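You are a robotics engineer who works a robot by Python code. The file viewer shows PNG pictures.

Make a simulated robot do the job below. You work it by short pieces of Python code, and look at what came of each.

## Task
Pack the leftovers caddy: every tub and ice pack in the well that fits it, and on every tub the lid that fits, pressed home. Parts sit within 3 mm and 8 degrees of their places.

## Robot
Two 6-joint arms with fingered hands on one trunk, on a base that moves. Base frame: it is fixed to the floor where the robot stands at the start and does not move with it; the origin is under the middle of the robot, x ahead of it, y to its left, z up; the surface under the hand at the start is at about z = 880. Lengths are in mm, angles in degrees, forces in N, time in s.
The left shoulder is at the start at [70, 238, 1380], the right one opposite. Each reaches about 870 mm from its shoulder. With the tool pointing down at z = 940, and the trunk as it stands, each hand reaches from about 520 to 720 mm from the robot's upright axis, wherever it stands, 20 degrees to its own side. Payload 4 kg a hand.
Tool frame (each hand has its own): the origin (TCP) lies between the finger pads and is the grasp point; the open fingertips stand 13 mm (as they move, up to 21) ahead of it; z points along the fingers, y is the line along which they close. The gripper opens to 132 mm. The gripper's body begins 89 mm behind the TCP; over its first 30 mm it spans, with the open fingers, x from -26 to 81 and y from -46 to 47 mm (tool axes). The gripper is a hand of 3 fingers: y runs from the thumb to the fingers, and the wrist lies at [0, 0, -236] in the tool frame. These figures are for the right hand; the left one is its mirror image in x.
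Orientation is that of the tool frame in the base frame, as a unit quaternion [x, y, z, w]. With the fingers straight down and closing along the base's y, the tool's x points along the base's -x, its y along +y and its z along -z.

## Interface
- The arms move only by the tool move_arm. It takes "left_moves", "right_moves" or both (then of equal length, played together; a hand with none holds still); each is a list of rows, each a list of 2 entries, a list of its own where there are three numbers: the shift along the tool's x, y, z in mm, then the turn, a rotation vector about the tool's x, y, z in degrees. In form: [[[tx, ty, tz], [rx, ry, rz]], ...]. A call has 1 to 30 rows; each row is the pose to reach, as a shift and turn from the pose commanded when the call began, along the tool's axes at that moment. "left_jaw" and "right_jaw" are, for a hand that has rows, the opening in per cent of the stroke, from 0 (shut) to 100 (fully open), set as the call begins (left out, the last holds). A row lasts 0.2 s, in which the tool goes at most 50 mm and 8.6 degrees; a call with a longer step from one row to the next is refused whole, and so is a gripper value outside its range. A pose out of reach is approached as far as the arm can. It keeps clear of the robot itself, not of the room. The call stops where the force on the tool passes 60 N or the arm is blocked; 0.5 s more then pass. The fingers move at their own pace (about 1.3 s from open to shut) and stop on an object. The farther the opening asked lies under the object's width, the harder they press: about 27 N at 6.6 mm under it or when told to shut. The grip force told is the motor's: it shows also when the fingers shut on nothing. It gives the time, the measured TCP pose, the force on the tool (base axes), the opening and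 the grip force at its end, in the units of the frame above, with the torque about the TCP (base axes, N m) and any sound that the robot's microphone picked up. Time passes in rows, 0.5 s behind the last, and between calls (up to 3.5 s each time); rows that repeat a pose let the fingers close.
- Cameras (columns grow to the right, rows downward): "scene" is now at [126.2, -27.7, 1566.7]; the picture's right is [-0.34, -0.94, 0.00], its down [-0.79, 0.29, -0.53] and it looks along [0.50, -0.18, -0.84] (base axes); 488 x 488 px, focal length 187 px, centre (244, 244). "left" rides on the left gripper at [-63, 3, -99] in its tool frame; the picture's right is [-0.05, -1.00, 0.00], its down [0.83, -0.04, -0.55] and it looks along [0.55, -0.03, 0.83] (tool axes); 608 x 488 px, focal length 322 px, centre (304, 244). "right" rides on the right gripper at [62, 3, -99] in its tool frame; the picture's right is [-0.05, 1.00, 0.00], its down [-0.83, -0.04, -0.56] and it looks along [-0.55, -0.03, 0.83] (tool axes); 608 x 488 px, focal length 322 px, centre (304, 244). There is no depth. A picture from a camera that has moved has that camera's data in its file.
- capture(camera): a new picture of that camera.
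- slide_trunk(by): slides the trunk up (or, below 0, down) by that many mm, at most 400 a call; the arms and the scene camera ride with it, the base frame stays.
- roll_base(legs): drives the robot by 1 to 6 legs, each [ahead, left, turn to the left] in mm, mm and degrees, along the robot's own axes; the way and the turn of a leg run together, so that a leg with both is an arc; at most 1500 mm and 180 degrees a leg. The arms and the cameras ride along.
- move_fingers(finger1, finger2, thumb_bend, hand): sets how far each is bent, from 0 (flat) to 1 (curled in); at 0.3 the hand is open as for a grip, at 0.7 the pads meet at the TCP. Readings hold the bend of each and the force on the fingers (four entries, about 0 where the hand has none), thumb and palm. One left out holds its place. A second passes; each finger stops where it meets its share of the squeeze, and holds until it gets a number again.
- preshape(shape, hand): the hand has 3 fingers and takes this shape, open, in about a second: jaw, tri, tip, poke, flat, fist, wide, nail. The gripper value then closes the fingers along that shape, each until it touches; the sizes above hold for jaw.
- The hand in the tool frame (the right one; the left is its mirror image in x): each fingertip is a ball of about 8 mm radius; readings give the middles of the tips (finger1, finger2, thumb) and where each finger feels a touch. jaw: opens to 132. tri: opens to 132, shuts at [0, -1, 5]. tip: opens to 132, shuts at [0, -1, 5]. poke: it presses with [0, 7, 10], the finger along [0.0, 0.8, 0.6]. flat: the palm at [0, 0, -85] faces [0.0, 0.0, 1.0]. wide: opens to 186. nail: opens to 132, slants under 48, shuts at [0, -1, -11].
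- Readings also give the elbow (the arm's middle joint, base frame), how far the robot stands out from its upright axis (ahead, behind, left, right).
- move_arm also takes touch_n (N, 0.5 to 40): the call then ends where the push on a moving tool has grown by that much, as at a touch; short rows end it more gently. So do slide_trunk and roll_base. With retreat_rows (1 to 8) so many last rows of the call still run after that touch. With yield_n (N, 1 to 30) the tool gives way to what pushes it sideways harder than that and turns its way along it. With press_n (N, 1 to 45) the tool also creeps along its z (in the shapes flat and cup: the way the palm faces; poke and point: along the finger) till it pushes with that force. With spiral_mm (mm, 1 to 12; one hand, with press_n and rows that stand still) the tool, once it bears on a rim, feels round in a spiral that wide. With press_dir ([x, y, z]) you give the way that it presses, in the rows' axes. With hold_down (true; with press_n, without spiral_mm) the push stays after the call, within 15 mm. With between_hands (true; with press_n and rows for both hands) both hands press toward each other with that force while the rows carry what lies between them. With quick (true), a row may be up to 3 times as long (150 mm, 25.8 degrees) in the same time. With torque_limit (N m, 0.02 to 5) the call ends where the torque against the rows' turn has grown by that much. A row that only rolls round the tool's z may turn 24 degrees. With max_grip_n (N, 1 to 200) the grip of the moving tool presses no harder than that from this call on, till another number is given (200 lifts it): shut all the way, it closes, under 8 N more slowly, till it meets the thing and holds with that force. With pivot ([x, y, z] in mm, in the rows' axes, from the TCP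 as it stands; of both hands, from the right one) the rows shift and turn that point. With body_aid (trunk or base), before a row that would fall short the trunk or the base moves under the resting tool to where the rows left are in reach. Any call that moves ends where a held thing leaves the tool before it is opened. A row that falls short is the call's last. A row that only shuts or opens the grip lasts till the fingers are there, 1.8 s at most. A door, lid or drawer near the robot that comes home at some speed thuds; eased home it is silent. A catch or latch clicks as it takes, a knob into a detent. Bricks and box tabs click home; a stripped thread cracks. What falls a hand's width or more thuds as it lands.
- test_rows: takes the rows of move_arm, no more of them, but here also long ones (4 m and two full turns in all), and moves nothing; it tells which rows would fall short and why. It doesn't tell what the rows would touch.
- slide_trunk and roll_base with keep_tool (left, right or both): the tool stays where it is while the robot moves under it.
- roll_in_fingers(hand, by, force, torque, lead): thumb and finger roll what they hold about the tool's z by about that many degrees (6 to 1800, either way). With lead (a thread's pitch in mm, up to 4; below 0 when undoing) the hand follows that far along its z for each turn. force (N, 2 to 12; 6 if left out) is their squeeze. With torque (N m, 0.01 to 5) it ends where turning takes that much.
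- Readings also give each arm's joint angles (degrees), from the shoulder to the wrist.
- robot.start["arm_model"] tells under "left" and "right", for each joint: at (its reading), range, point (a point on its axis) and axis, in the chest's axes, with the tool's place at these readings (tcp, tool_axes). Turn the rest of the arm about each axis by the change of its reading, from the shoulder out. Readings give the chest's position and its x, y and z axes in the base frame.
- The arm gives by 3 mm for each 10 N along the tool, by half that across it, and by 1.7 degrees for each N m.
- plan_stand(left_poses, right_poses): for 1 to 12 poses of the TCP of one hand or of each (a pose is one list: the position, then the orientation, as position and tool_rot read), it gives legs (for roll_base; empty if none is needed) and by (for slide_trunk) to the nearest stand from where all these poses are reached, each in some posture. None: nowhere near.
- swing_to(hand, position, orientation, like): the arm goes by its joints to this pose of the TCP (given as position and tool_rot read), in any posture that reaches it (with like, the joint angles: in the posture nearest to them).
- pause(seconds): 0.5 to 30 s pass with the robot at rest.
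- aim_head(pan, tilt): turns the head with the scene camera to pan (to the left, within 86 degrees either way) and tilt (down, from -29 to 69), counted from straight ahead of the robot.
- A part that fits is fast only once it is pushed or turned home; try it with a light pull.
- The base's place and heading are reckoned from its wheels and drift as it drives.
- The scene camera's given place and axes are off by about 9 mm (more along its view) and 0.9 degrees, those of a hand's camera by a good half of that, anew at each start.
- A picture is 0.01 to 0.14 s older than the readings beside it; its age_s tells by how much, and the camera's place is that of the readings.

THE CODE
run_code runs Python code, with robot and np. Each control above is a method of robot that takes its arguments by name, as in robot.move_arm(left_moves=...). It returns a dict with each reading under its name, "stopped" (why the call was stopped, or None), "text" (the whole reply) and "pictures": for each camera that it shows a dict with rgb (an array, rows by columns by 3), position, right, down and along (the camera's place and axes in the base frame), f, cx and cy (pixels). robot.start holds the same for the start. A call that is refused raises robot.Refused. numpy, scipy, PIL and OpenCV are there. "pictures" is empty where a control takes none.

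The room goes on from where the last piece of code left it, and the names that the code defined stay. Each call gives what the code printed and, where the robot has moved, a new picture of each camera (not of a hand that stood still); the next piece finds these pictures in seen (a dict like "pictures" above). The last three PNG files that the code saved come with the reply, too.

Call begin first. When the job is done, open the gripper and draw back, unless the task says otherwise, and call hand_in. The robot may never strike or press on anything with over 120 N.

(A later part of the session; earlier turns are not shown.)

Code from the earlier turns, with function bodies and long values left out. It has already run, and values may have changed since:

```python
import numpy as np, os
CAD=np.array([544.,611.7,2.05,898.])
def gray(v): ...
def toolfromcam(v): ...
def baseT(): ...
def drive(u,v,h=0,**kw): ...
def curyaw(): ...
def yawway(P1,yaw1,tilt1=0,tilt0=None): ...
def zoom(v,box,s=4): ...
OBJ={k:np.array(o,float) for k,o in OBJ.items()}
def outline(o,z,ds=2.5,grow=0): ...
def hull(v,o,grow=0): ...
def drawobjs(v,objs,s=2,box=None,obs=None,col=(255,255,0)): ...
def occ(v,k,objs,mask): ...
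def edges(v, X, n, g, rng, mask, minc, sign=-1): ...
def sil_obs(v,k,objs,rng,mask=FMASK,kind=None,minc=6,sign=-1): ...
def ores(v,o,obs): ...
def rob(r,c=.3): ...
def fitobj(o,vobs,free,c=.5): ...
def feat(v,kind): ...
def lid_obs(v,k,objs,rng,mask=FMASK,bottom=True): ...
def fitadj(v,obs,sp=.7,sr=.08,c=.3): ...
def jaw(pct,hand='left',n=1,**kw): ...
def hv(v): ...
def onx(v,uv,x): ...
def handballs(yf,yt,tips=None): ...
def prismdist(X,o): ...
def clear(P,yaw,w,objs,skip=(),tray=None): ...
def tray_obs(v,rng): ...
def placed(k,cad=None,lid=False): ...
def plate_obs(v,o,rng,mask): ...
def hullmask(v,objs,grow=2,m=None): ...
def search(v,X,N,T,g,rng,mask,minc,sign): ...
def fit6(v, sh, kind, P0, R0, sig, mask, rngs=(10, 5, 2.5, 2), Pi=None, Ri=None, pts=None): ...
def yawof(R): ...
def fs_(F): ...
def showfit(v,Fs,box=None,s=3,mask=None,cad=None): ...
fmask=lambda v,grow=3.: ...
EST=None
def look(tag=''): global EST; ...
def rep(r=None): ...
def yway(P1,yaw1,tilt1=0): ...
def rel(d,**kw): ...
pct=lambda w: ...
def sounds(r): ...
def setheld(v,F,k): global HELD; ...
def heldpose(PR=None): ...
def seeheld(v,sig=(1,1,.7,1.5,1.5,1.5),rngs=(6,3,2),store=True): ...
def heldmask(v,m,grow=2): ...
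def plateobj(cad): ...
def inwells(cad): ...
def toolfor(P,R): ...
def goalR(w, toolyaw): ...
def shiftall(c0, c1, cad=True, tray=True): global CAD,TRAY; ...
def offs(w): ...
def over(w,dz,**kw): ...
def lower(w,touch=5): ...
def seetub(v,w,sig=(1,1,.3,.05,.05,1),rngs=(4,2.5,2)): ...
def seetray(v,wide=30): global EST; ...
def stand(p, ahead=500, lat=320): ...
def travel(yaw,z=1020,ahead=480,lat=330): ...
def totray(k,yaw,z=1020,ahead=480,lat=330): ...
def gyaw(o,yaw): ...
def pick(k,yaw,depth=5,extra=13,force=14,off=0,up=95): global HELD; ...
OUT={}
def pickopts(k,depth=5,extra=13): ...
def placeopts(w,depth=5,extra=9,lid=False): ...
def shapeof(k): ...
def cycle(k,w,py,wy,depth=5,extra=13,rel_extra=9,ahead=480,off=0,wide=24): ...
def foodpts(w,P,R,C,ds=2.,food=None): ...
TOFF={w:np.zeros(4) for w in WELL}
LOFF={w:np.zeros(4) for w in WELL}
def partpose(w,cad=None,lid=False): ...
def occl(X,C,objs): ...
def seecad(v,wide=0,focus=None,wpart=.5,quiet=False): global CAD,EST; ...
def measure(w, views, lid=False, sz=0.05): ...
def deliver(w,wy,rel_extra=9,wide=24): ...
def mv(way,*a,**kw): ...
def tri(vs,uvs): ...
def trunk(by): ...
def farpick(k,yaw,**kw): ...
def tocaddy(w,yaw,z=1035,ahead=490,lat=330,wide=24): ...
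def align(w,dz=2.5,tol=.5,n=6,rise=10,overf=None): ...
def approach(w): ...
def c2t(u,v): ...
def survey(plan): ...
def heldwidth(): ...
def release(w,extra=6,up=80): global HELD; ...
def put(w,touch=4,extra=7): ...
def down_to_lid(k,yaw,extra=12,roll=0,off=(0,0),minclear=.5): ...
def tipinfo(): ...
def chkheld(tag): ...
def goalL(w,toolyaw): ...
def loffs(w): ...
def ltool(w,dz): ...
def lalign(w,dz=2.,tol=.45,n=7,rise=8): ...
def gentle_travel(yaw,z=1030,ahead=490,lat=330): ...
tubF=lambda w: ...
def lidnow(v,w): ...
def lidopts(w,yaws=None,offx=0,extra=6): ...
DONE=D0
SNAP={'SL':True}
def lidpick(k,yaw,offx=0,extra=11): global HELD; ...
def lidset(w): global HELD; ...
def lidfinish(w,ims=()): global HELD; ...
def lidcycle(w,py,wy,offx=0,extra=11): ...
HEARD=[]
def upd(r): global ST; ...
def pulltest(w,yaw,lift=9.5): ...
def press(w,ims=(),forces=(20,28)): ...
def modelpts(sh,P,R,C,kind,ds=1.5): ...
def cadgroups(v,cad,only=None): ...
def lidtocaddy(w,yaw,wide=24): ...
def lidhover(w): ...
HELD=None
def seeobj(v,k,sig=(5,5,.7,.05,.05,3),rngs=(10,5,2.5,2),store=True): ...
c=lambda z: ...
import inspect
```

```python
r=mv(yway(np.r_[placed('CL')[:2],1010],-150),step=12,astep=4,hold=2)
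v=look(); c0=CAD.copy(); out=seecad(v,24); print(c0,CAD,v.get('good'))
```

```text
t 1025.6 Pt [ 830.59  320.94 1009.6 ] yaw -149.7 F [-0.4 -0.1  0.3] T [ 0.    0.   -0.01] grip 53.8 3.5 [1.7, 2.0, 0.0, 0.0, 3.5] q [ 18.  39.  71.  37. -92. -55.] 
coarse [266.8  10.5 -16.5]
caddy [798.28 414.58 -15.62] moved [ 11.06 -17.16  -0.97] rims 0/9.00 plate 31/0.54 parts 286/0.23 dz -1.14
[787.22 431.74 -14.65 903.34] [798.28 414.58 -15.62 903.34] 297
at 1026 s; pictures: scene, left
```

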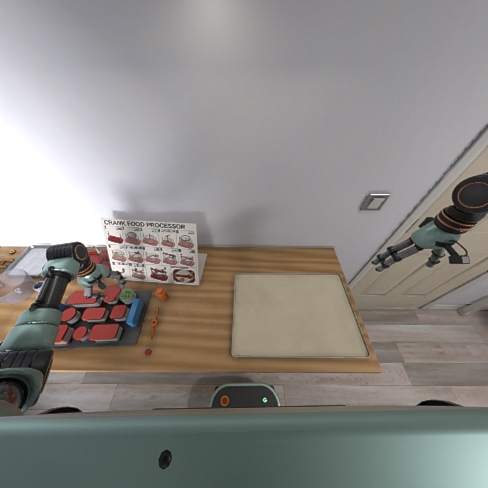

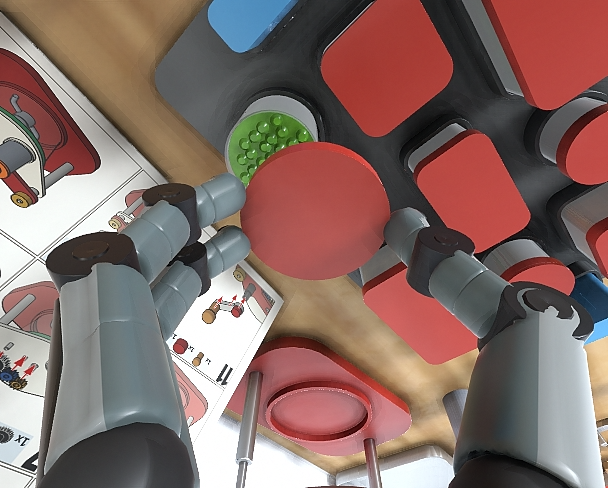

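```python
shiftall(c0[:3],CAD[:3],cad=False)
w='CL'; t0=TOFF[w].copy(); print(t0); measure(w,[v]); print(TOFF[w])
```

```text
[ 0.83 -0.75 -0.   -0.01]
CL part offset [ 0.65 -0.79 -0.   -0.01] n 30 md 0.23
[ 0.65 -0.79 -0.   -0.01]
at 1026 s; pictures: none, as the robot has not moved
```

```python
TOFF[w]=(t0+TOFF[w])/2
lidhover(w)
print(EST[0],HELD)
```

```text
caddy [798.85 413.26 -15.6 ] moved [ 0.57 -1.32  0.02] rims 0/9.00 plate 31/0.58 parts 151/0.15 dz -0.26
lid from tub top [-0.08 -0.27  5.56] rot [-0.05  0.14  0.04]
in hand P [841.33 298.34 942.85] yaw 47.11 tilt [0.34 0.03] n 108 inl 106 md 0.31 dx [ 0.34  0.11 -0.21  0.02  0.2  -0.  ] sd [0.14 0.14 0.23 0.34 0.33 0.01]
  held: p [-1.46 -0.84 13.71] tilt [0.26 0.5 ] yaw -163.04
[842.98 298.43 956.56] {'k': 'lCL', 'p': array([-1.46, -0.84, 13.71]), 'r': array([[ 0.96, -0.29,  0.  ],
       [-0.29, -0.96,  0.01],
       [ 0.  , -0.01, -1.  ]]), 'sh': (59.25, 59.25, 99, 9.0), 'kind': 'l'}
at 1027 s; pictures: scene, left
```

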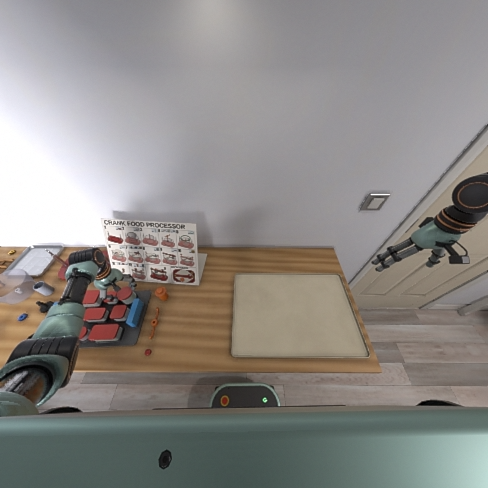

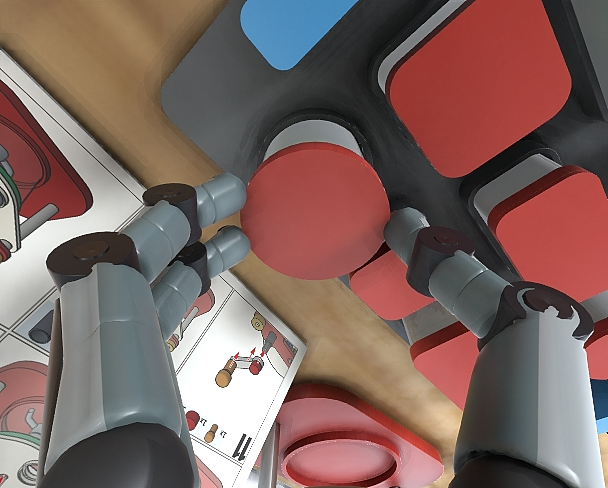

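```python
im=lidset(w)
```

```text
lid from tub top [-0.33 -0.21  2.52] rot [-0.12  0.27  0.17]
in hand P [841.66 298.77 939.74] yaw 47.24 tilt [ 0.51 -0.43] n 110 inl 104 md 0.17 dx [ 0.15  0.01 -0.27  0.55  0.24 -0.  ] sd [0.17 0.16 0.4  0.63 0.63 0.01]
lid from tub top [-0.33 -0.21  2.52] rot [-0.12  0.27  0.17]
[0.0, 0.01, 1.73] []
   seen lid from tub top [-0.17 -0.09 -7.51] tilt [-0.12 -0.23] moved in hand [ 0.2   0.11  0.07  0.34 -0.39  0.  ] inl 108
at 1031 s; pictures: scene, left, a.png
```

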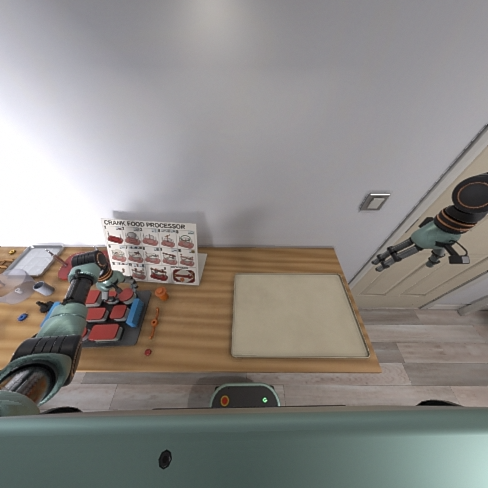

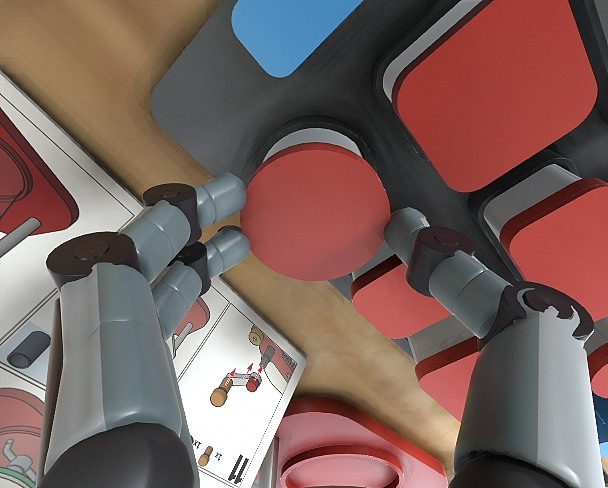

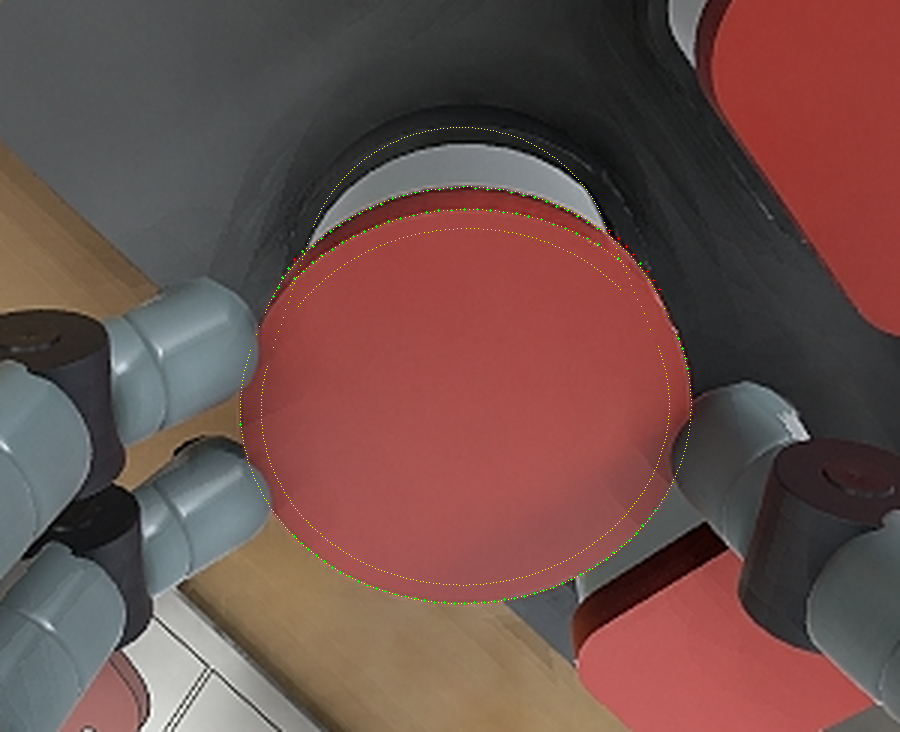

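```python
print(lidfinish(w,[im])); print(HEARD[-3:], SNAP)
```

```text
open to 66.3 (13.1, 'SS')
t 1032.3 Pt [840.34 301.97 944.4 ] yaw -149.9 F [-0.8 -0.4 -0.2] T [ 0.01 -0.02  0.  ] grip 65.8 0.0 [0.0, 0.1, 0.0, 0.0, 0.1] q [ 23.  32.  56.  29. -83. -60.] 
caddy [798.53 414.1  -15.69] moved [-1.01 -0.59 -0.1 ] rims 0/9.00 plate 44/0.79 parts 277/0.19 dz -1.31
CL lid offset [ 0.43 -1.05 -0.    0.28] n 64 md 0.08
  ## 1040.1 heard: snap
touch: TCP over nominal lid top 12.81
press 20 [-2.41, 0.48, 17.23] None
caddy [798.22 414.79 -15.58] moved [-0.65  0.18  0.06] rims 0/9.00 plate 58/0.70 parts 371/0.18 dz -1.44
CL lid offset [ 0.49 -0.77 -0.   -0.  ] n 62 md 0.06
SNAP {'SL': True, 'RS': 'pull', 'RM': True, 'SM': True, 'CS': True, 'SS': True, 'CM': True, 'RL': True, 'CL': True}
None
[(951.9, 'heard: snap'), (984.5, 'heard: thud'), (1040.1, 'heard: snap')] {'SL': True, 'RS': 'pull', 'RM': True, 'SM': True, 'CS': True, 'SS': True, 'CM': True, 'RL': True, 'CL': True}
at 1045 s; pictures: scene, left, a.png
```

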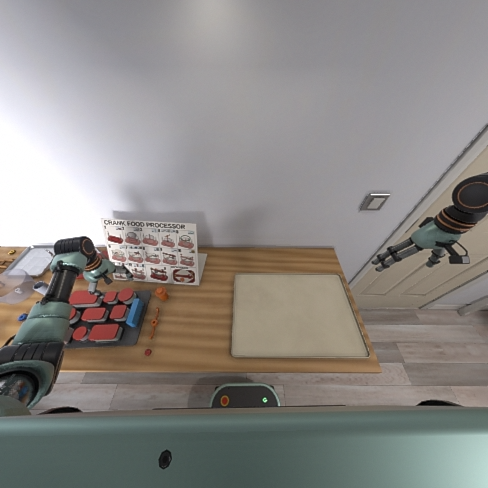

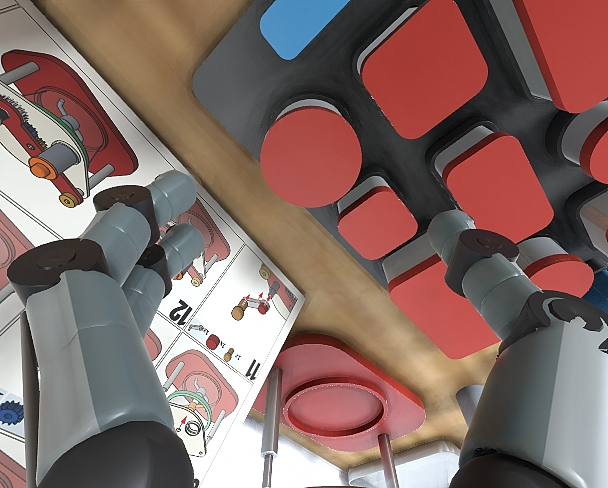

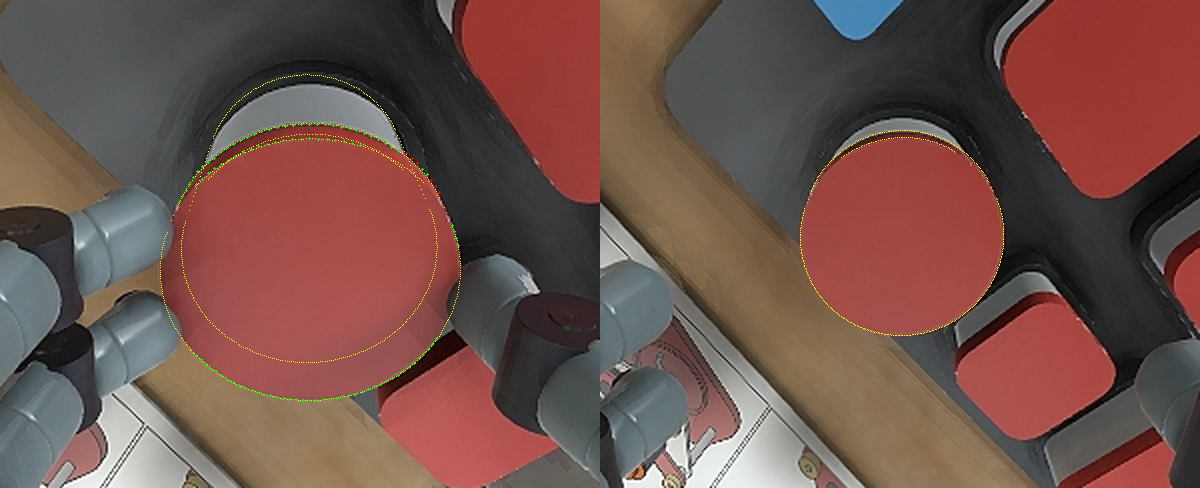

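```python
print(DONE,TOFF,LOFF,EST[0],baseT())
```

```text
{'SS': 'lid', 'RL': 'lid', 'CM': 'lid', 'CS': 'lid', 'SL': 'lid', 'RM': 'lid', 'SM': 'lid', 'CL': 'lid', 'RS': 'lid', 'IL': 'tub', 'IR': 'tub'} {'RL': array([ 0.27, -0.17, -0.04, -0.04]), 'SS': array([-0.18, -0.25,  0.35, -0.01]), 'CL': array([ 0.74, -0.77, -0.  , -0.01]), 'CM': array([ 0.42, -0.17, -0.  , -0.01]), 'RS': array([ 0.36,  0.52, -0.15, -0.01]), 'SM': array([ 0.57,  0.37,  0.19, -0.01]), 'SL': array([ 0.46,  0.06,  0.14, -0.02]), 'CS': array([-0.25, -0.72,  0.  ,  0.01]), 'RM': array([ 0.17, -0.34, -0.29, -0.  ]), 'IL': array([ 0.62, -0.35,  0.3 ,  0.01]), 'IR': array([0.29, 0.56, 0.26, 0.01])} {'RL': array([ 0.34,  0.23, -0.24,  0.01]), 'SS': array([0.01, 0.06, 0.38, 0.01]), 'CL': array([ 0.49, -0.77, -0.  , -0.  ]), 'CM': array([ 0.27, -0.03, -0.  , -0.  ]), 'RS': array([ 0.02, -0.62, -0.23,  0.  ]), 'SM': array([ 0.41,  0.37,  0.24, -0.01]), 'SL': array([ 0.15, -0.07, -0.27, -0.11]), 'CS': array([ 0.48, -0.14,  0.  ,  0.  ]), 'RM': array([ 0.07, -0.37, -0.37, -0.01]), 'IL': array([0., 0., 0., 0.]), 'IR': array([0., 0., 0., 0.])} [ 840.5   299.61 1016.24] [213.63 -38.8  -17.1 ]
at 1045 s; pictures: none, as the robot has not moved
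```

```python
look()
travel(-170,z=1080,ahead=480,lat=330)
print(stand(CAD[:2],500,290))
drive(*stand(CAD[:2],500,290))
v=look(); print(EST[0], CAD)
```

```text
Traceback (most recent call last):
  File "code95", line 2, in <module>
    travel(-170,z=1080,ahead=480,lat=330)
    ~~~~~~^^^^^^^^^^^^^^^^^^^^^^^^^^^^^^^
  File "code33", line 42, in travel
    mv(yway(P,yaw),show=False)
    ~~^^^^^^^^^^^^^^^^^^^^^^^^
  File "code43", line 7, in mv
    return _mv(way,*a,**kw)
  File "code26", line 15, in mv
    if not ok: raise RuntimeError('unreachable %s'%(info,))
               ^^^^^^^^^^^^^^^^^^^^^^^^^^^^^^^^^^^^^^^^^^^^
RuntimeError: unreachable ('none', 5, array([ 756.34, -195.81, 1080.  ]))
at 1046 s; pictures: scene, left
```

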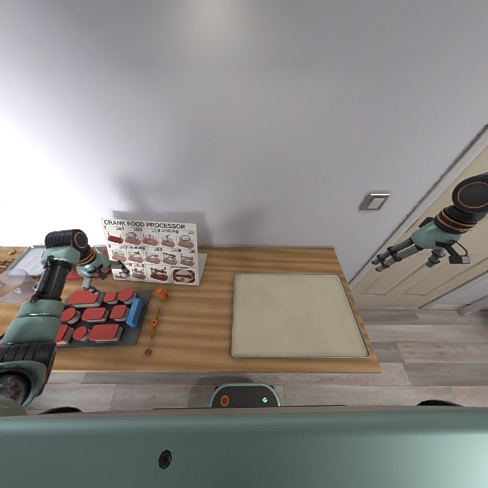

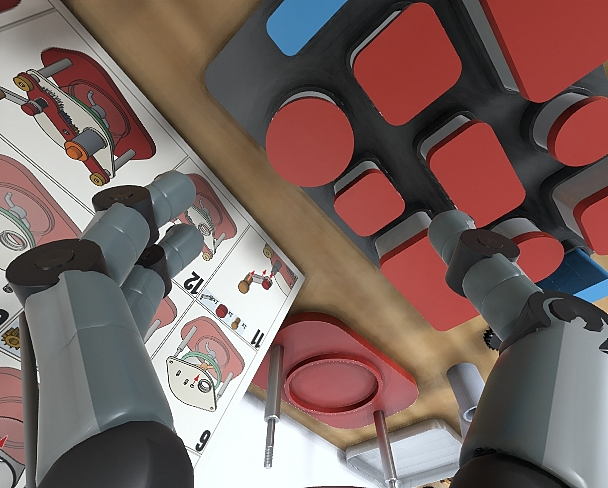

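```python
look()
travel(-170,z=1030,ahead=480,lat=330)
print(stand(CAD[:2],500,290))
drive(*stand(CAD[:2],500,290))
v=look(); print(EST[0], CAD)
```

```text
[234.72 286.1  -17.25]
base [232.35 291.94 -17.2 ] 
[ 790.38  467.51 1027.88] [798.22 414.79 -15.58 903.34]
at 1051 s; pictures: scene, right, left
```

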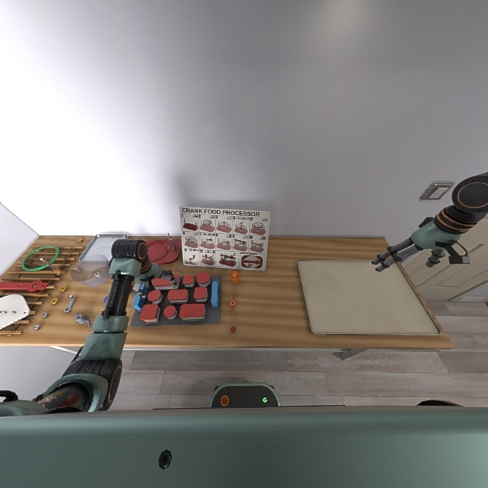

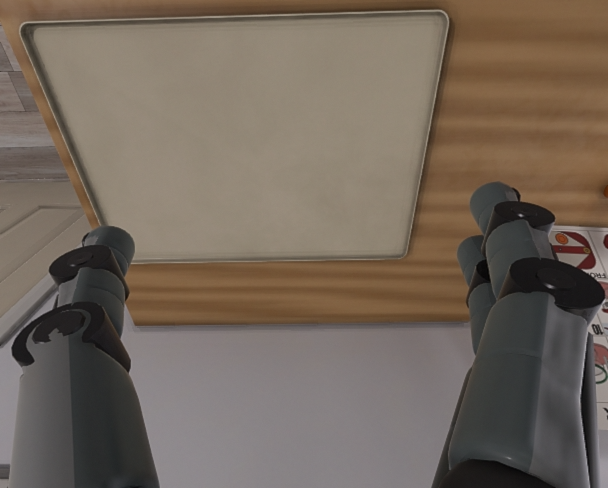

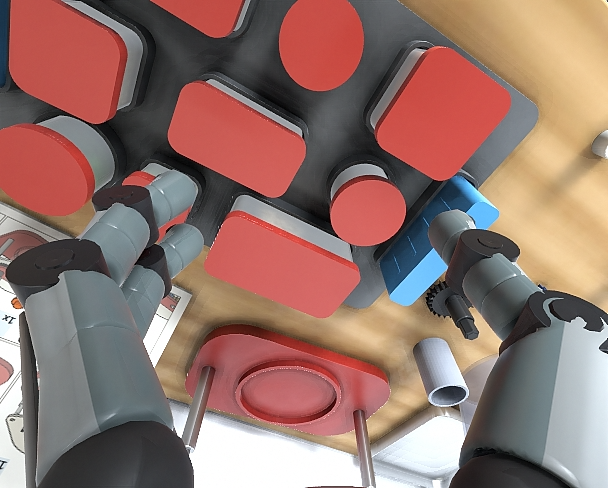

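```python
c0=CAD.copy(); seecad(v,14); shiftall(c0[:3],CAD[:3],cad=False); print(v['good'])
assert v['good']>100
SV=survey([(10,-60,1170,0,33),(10,75,1170,0,33),(0,0,1210,0,33)])
for w in DONE:
    if DONE[w]=='lid': measure(w,SV,lid=True,sz=2.)
    else: measure(w,SV,sz=2.)
from PIL import Image
print(SV[0].keys())
```

```text
coarse [548.    1.    2.5]
caddy [798.92 417.35 -15.79] moved [ 0.7   2.56 -0.21] rims 0/9.00 plate 44/0.54 parts 517/0.16 dz -1.19
517
coarse [525.1   0.    1.5]
caddy [799.79 418.04 -15.84] moved [ 0.86  0.69 -0.04] rims 0/9.00 plate 93/0.46 parts 468/0.14 dz -1.83
coarse [589.1  -1.5   0. ]
caddy [799.1  417.44 -15.73] moved [-0.69 -0.6   0.11] rims 0/9.00 plate 85/0.59 parts 530/0.17 dz -0.63
coarse [587.4   0.    0. ]
caddy [799.09 417.79 -15.7 ] moved [-0.01  0.35  0.03] rims 0/9.00 plate 93/0.58 parts 514/0.17 dz -0.98
SS lid offset [-0.06 -0.18  0.42  0.33] n 139 md 0.07
RL lid offset [ 0.23  0.26 -0.22  0.13] n 242 md 0.10
CM lid offset [ 0.1   0.15 -0.   -0.26] n 63 md 0.06
CS lid offset [0.52 0.12 0.   0.03] n 117 md 0.07
SL lid offset [-0.06  0.1  -0.25 -0.24] n 119 md 0.08
RM lid offset [-0.34 -0.67 -0.39 -0.43] n 244 md 0.18
SM lid offset [0.62 0.19 0.23 0.04] n 125 md 0.09
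CL lid offset [ 0.51 -0.83 -0.   -0.03] n 190 md 0.09
RS lid offset [ 0.5  -0.62 -0.28 -0.01] n 186 md 0.06
IL part offset [ 0.07 -0.45  0.27 -0.15] n 2 md 0.07
IR part offset [ 0.22  0.06  0.32 -1.1 ] n 107 md 0.09
dict_keys(['rgb', 'f', 'cx', 'cy', 'cam', 'tag', 'C0', 'Rc0', 'raw', 'id', 'st', 'P', 'R', 'f_B', 'f_red', 'f_nblue', 'f_R', 'obs', 'adj', 'good', 'cmask', 'cad', 'm0'])
at 1059 s; pictures: scene, left
```

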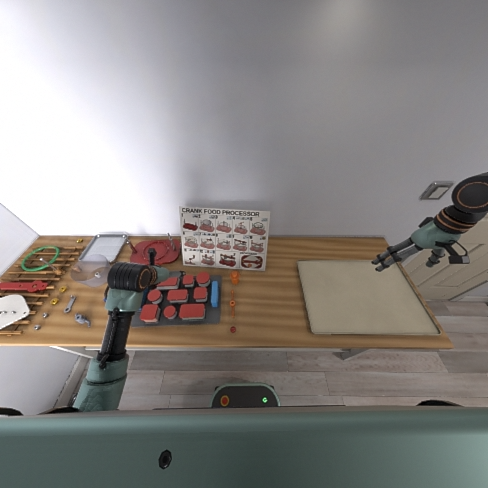

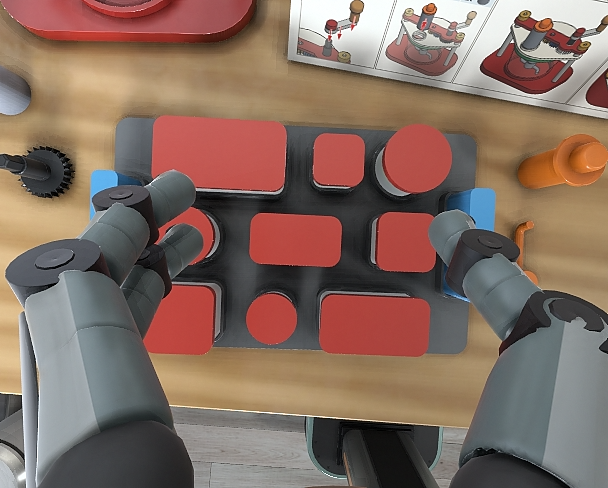

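```python
S2=survey([(-10,125,1150,0,33),(30,110,1170,0,33)])
measure('IL',S2,sz=2.)
ims=[Image.fromarray(np.asarray(x['rgb']).clip(0,255).astype('uint8')) for x in (SV[0],SV[1],S2[0],S2[1])]
W=Image.new('RGB',(1216,976))
for i,im in enumerate(ims): W.paste(im,((i%2)*608,(i//2)*488))
W.save('a.png')
```

```text
coarse [559.4   0.    0. ]
caddy [798.39 418.23 -15.89] moved [-0.71  0.44 -0.19] rims 0/9.00 plate 75/0.35 parts 494/0.14 dz -1.65
coarse [569.    0.    1.5]
caddy [798.8  418.3  -15.81] moved [0.42 0.07 0.08] rims 0/9.00 plate 90/0.36 parts 481/0.12 dz -0.51
IL part offset [ 0.52 -0.19  0.38  0.73] n 138 md 0.14
at 1063 s; pictures: scene, left, a.png
```

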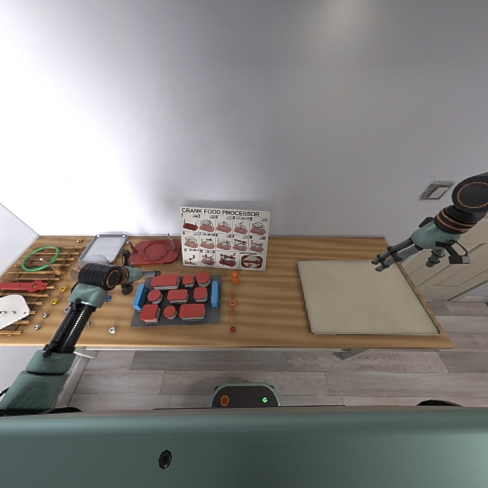

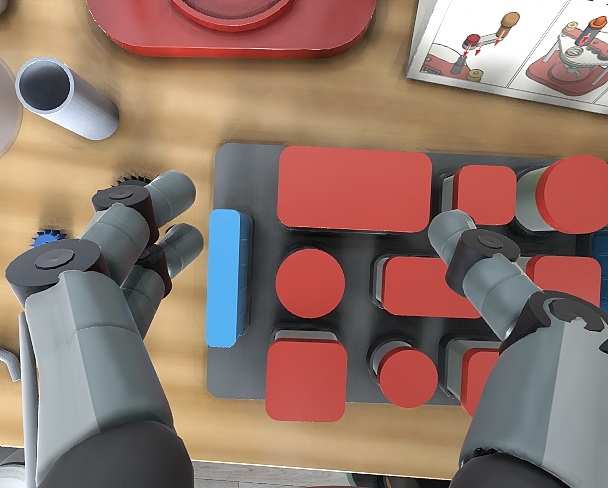

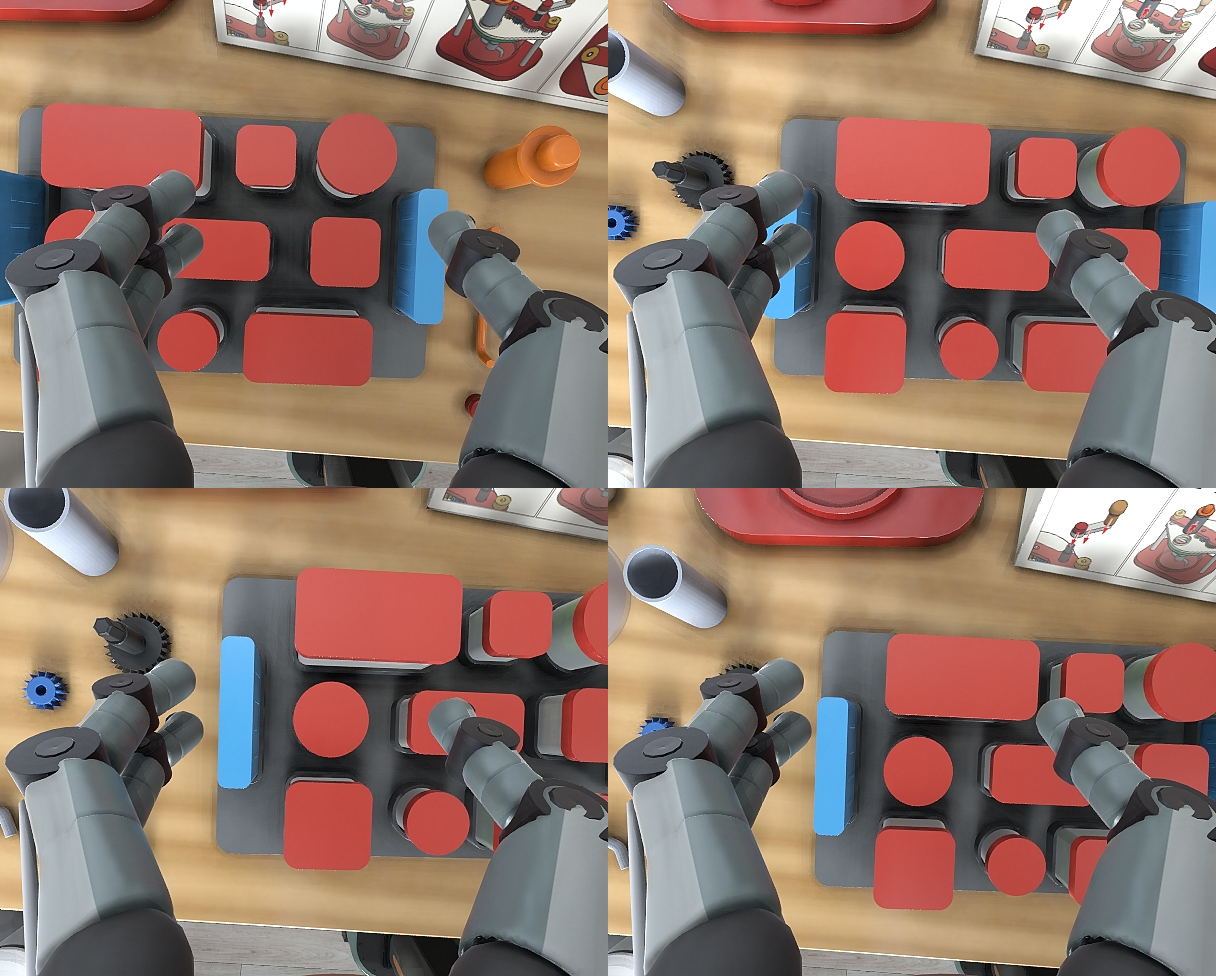

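```python
look(); print(EST[0])
r=rel([-50,30,70],jaw=100,hold=3)
v=look(); print(EST[0], HEARD[-2:])
p=robot.capture(camera='scene')['pictures']['scene']['rgb']
Image.fromarray(np.asarray(p).astype('uint8')).crop((90,190,290,350)).resize((1000,800),Image.LANCZOS).save('a.png')
```

```text
[ 857.7   513.64 1052.66]
t 1064.5 Pt [ 807.75  544.93 1122.5 ] yaw -15.7 F [0.1 0.3 0. ] T [-0.   -0.01 -0.03] grip 132.0 0.2 [0.0, 0.0, 0.0, 0.1, 0.0] q [-20.  70. 123.  42. -56. 129.] 
[ 806.9   542.71 1123.56] [(984.5, 'heard: thud'), (1040.1, 'heard: snap')]
at 1064 s; pictures: scene, left, a.png
```

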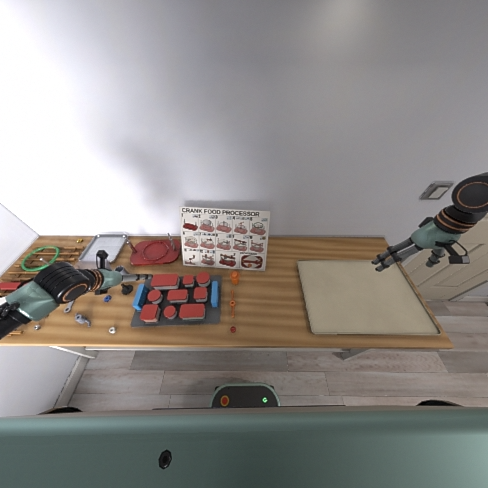

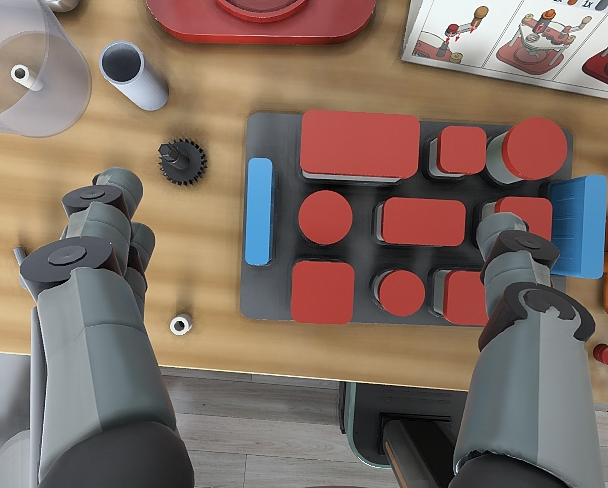

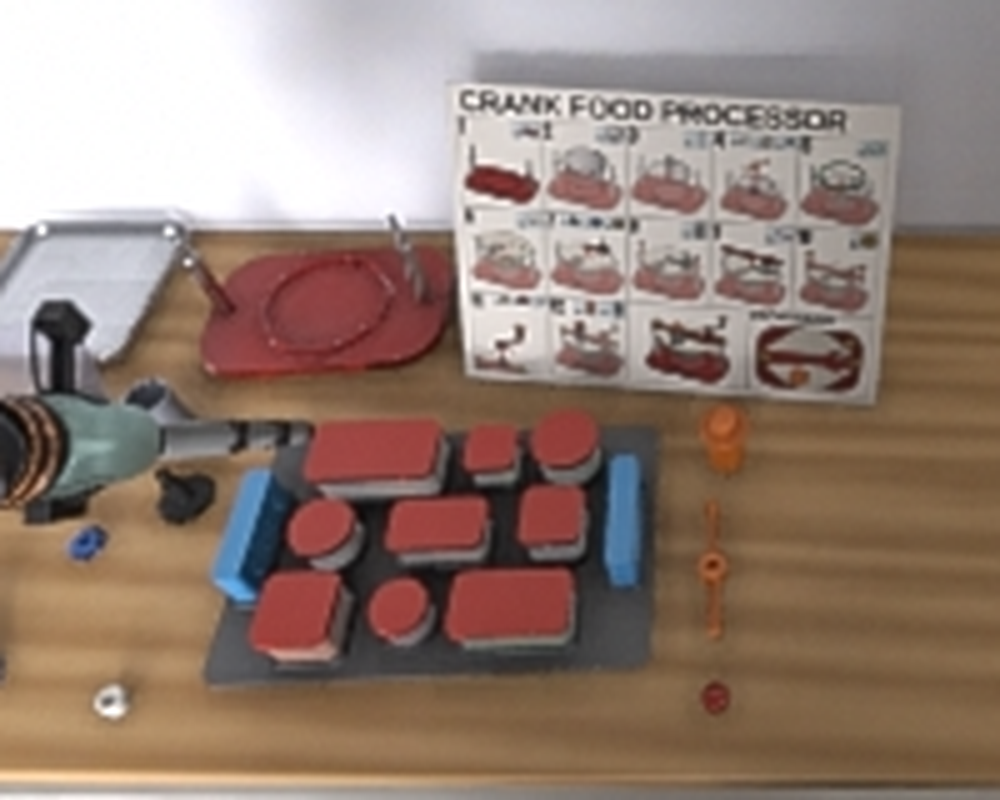

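Request:
hand_in()

```text
Handed in.
```

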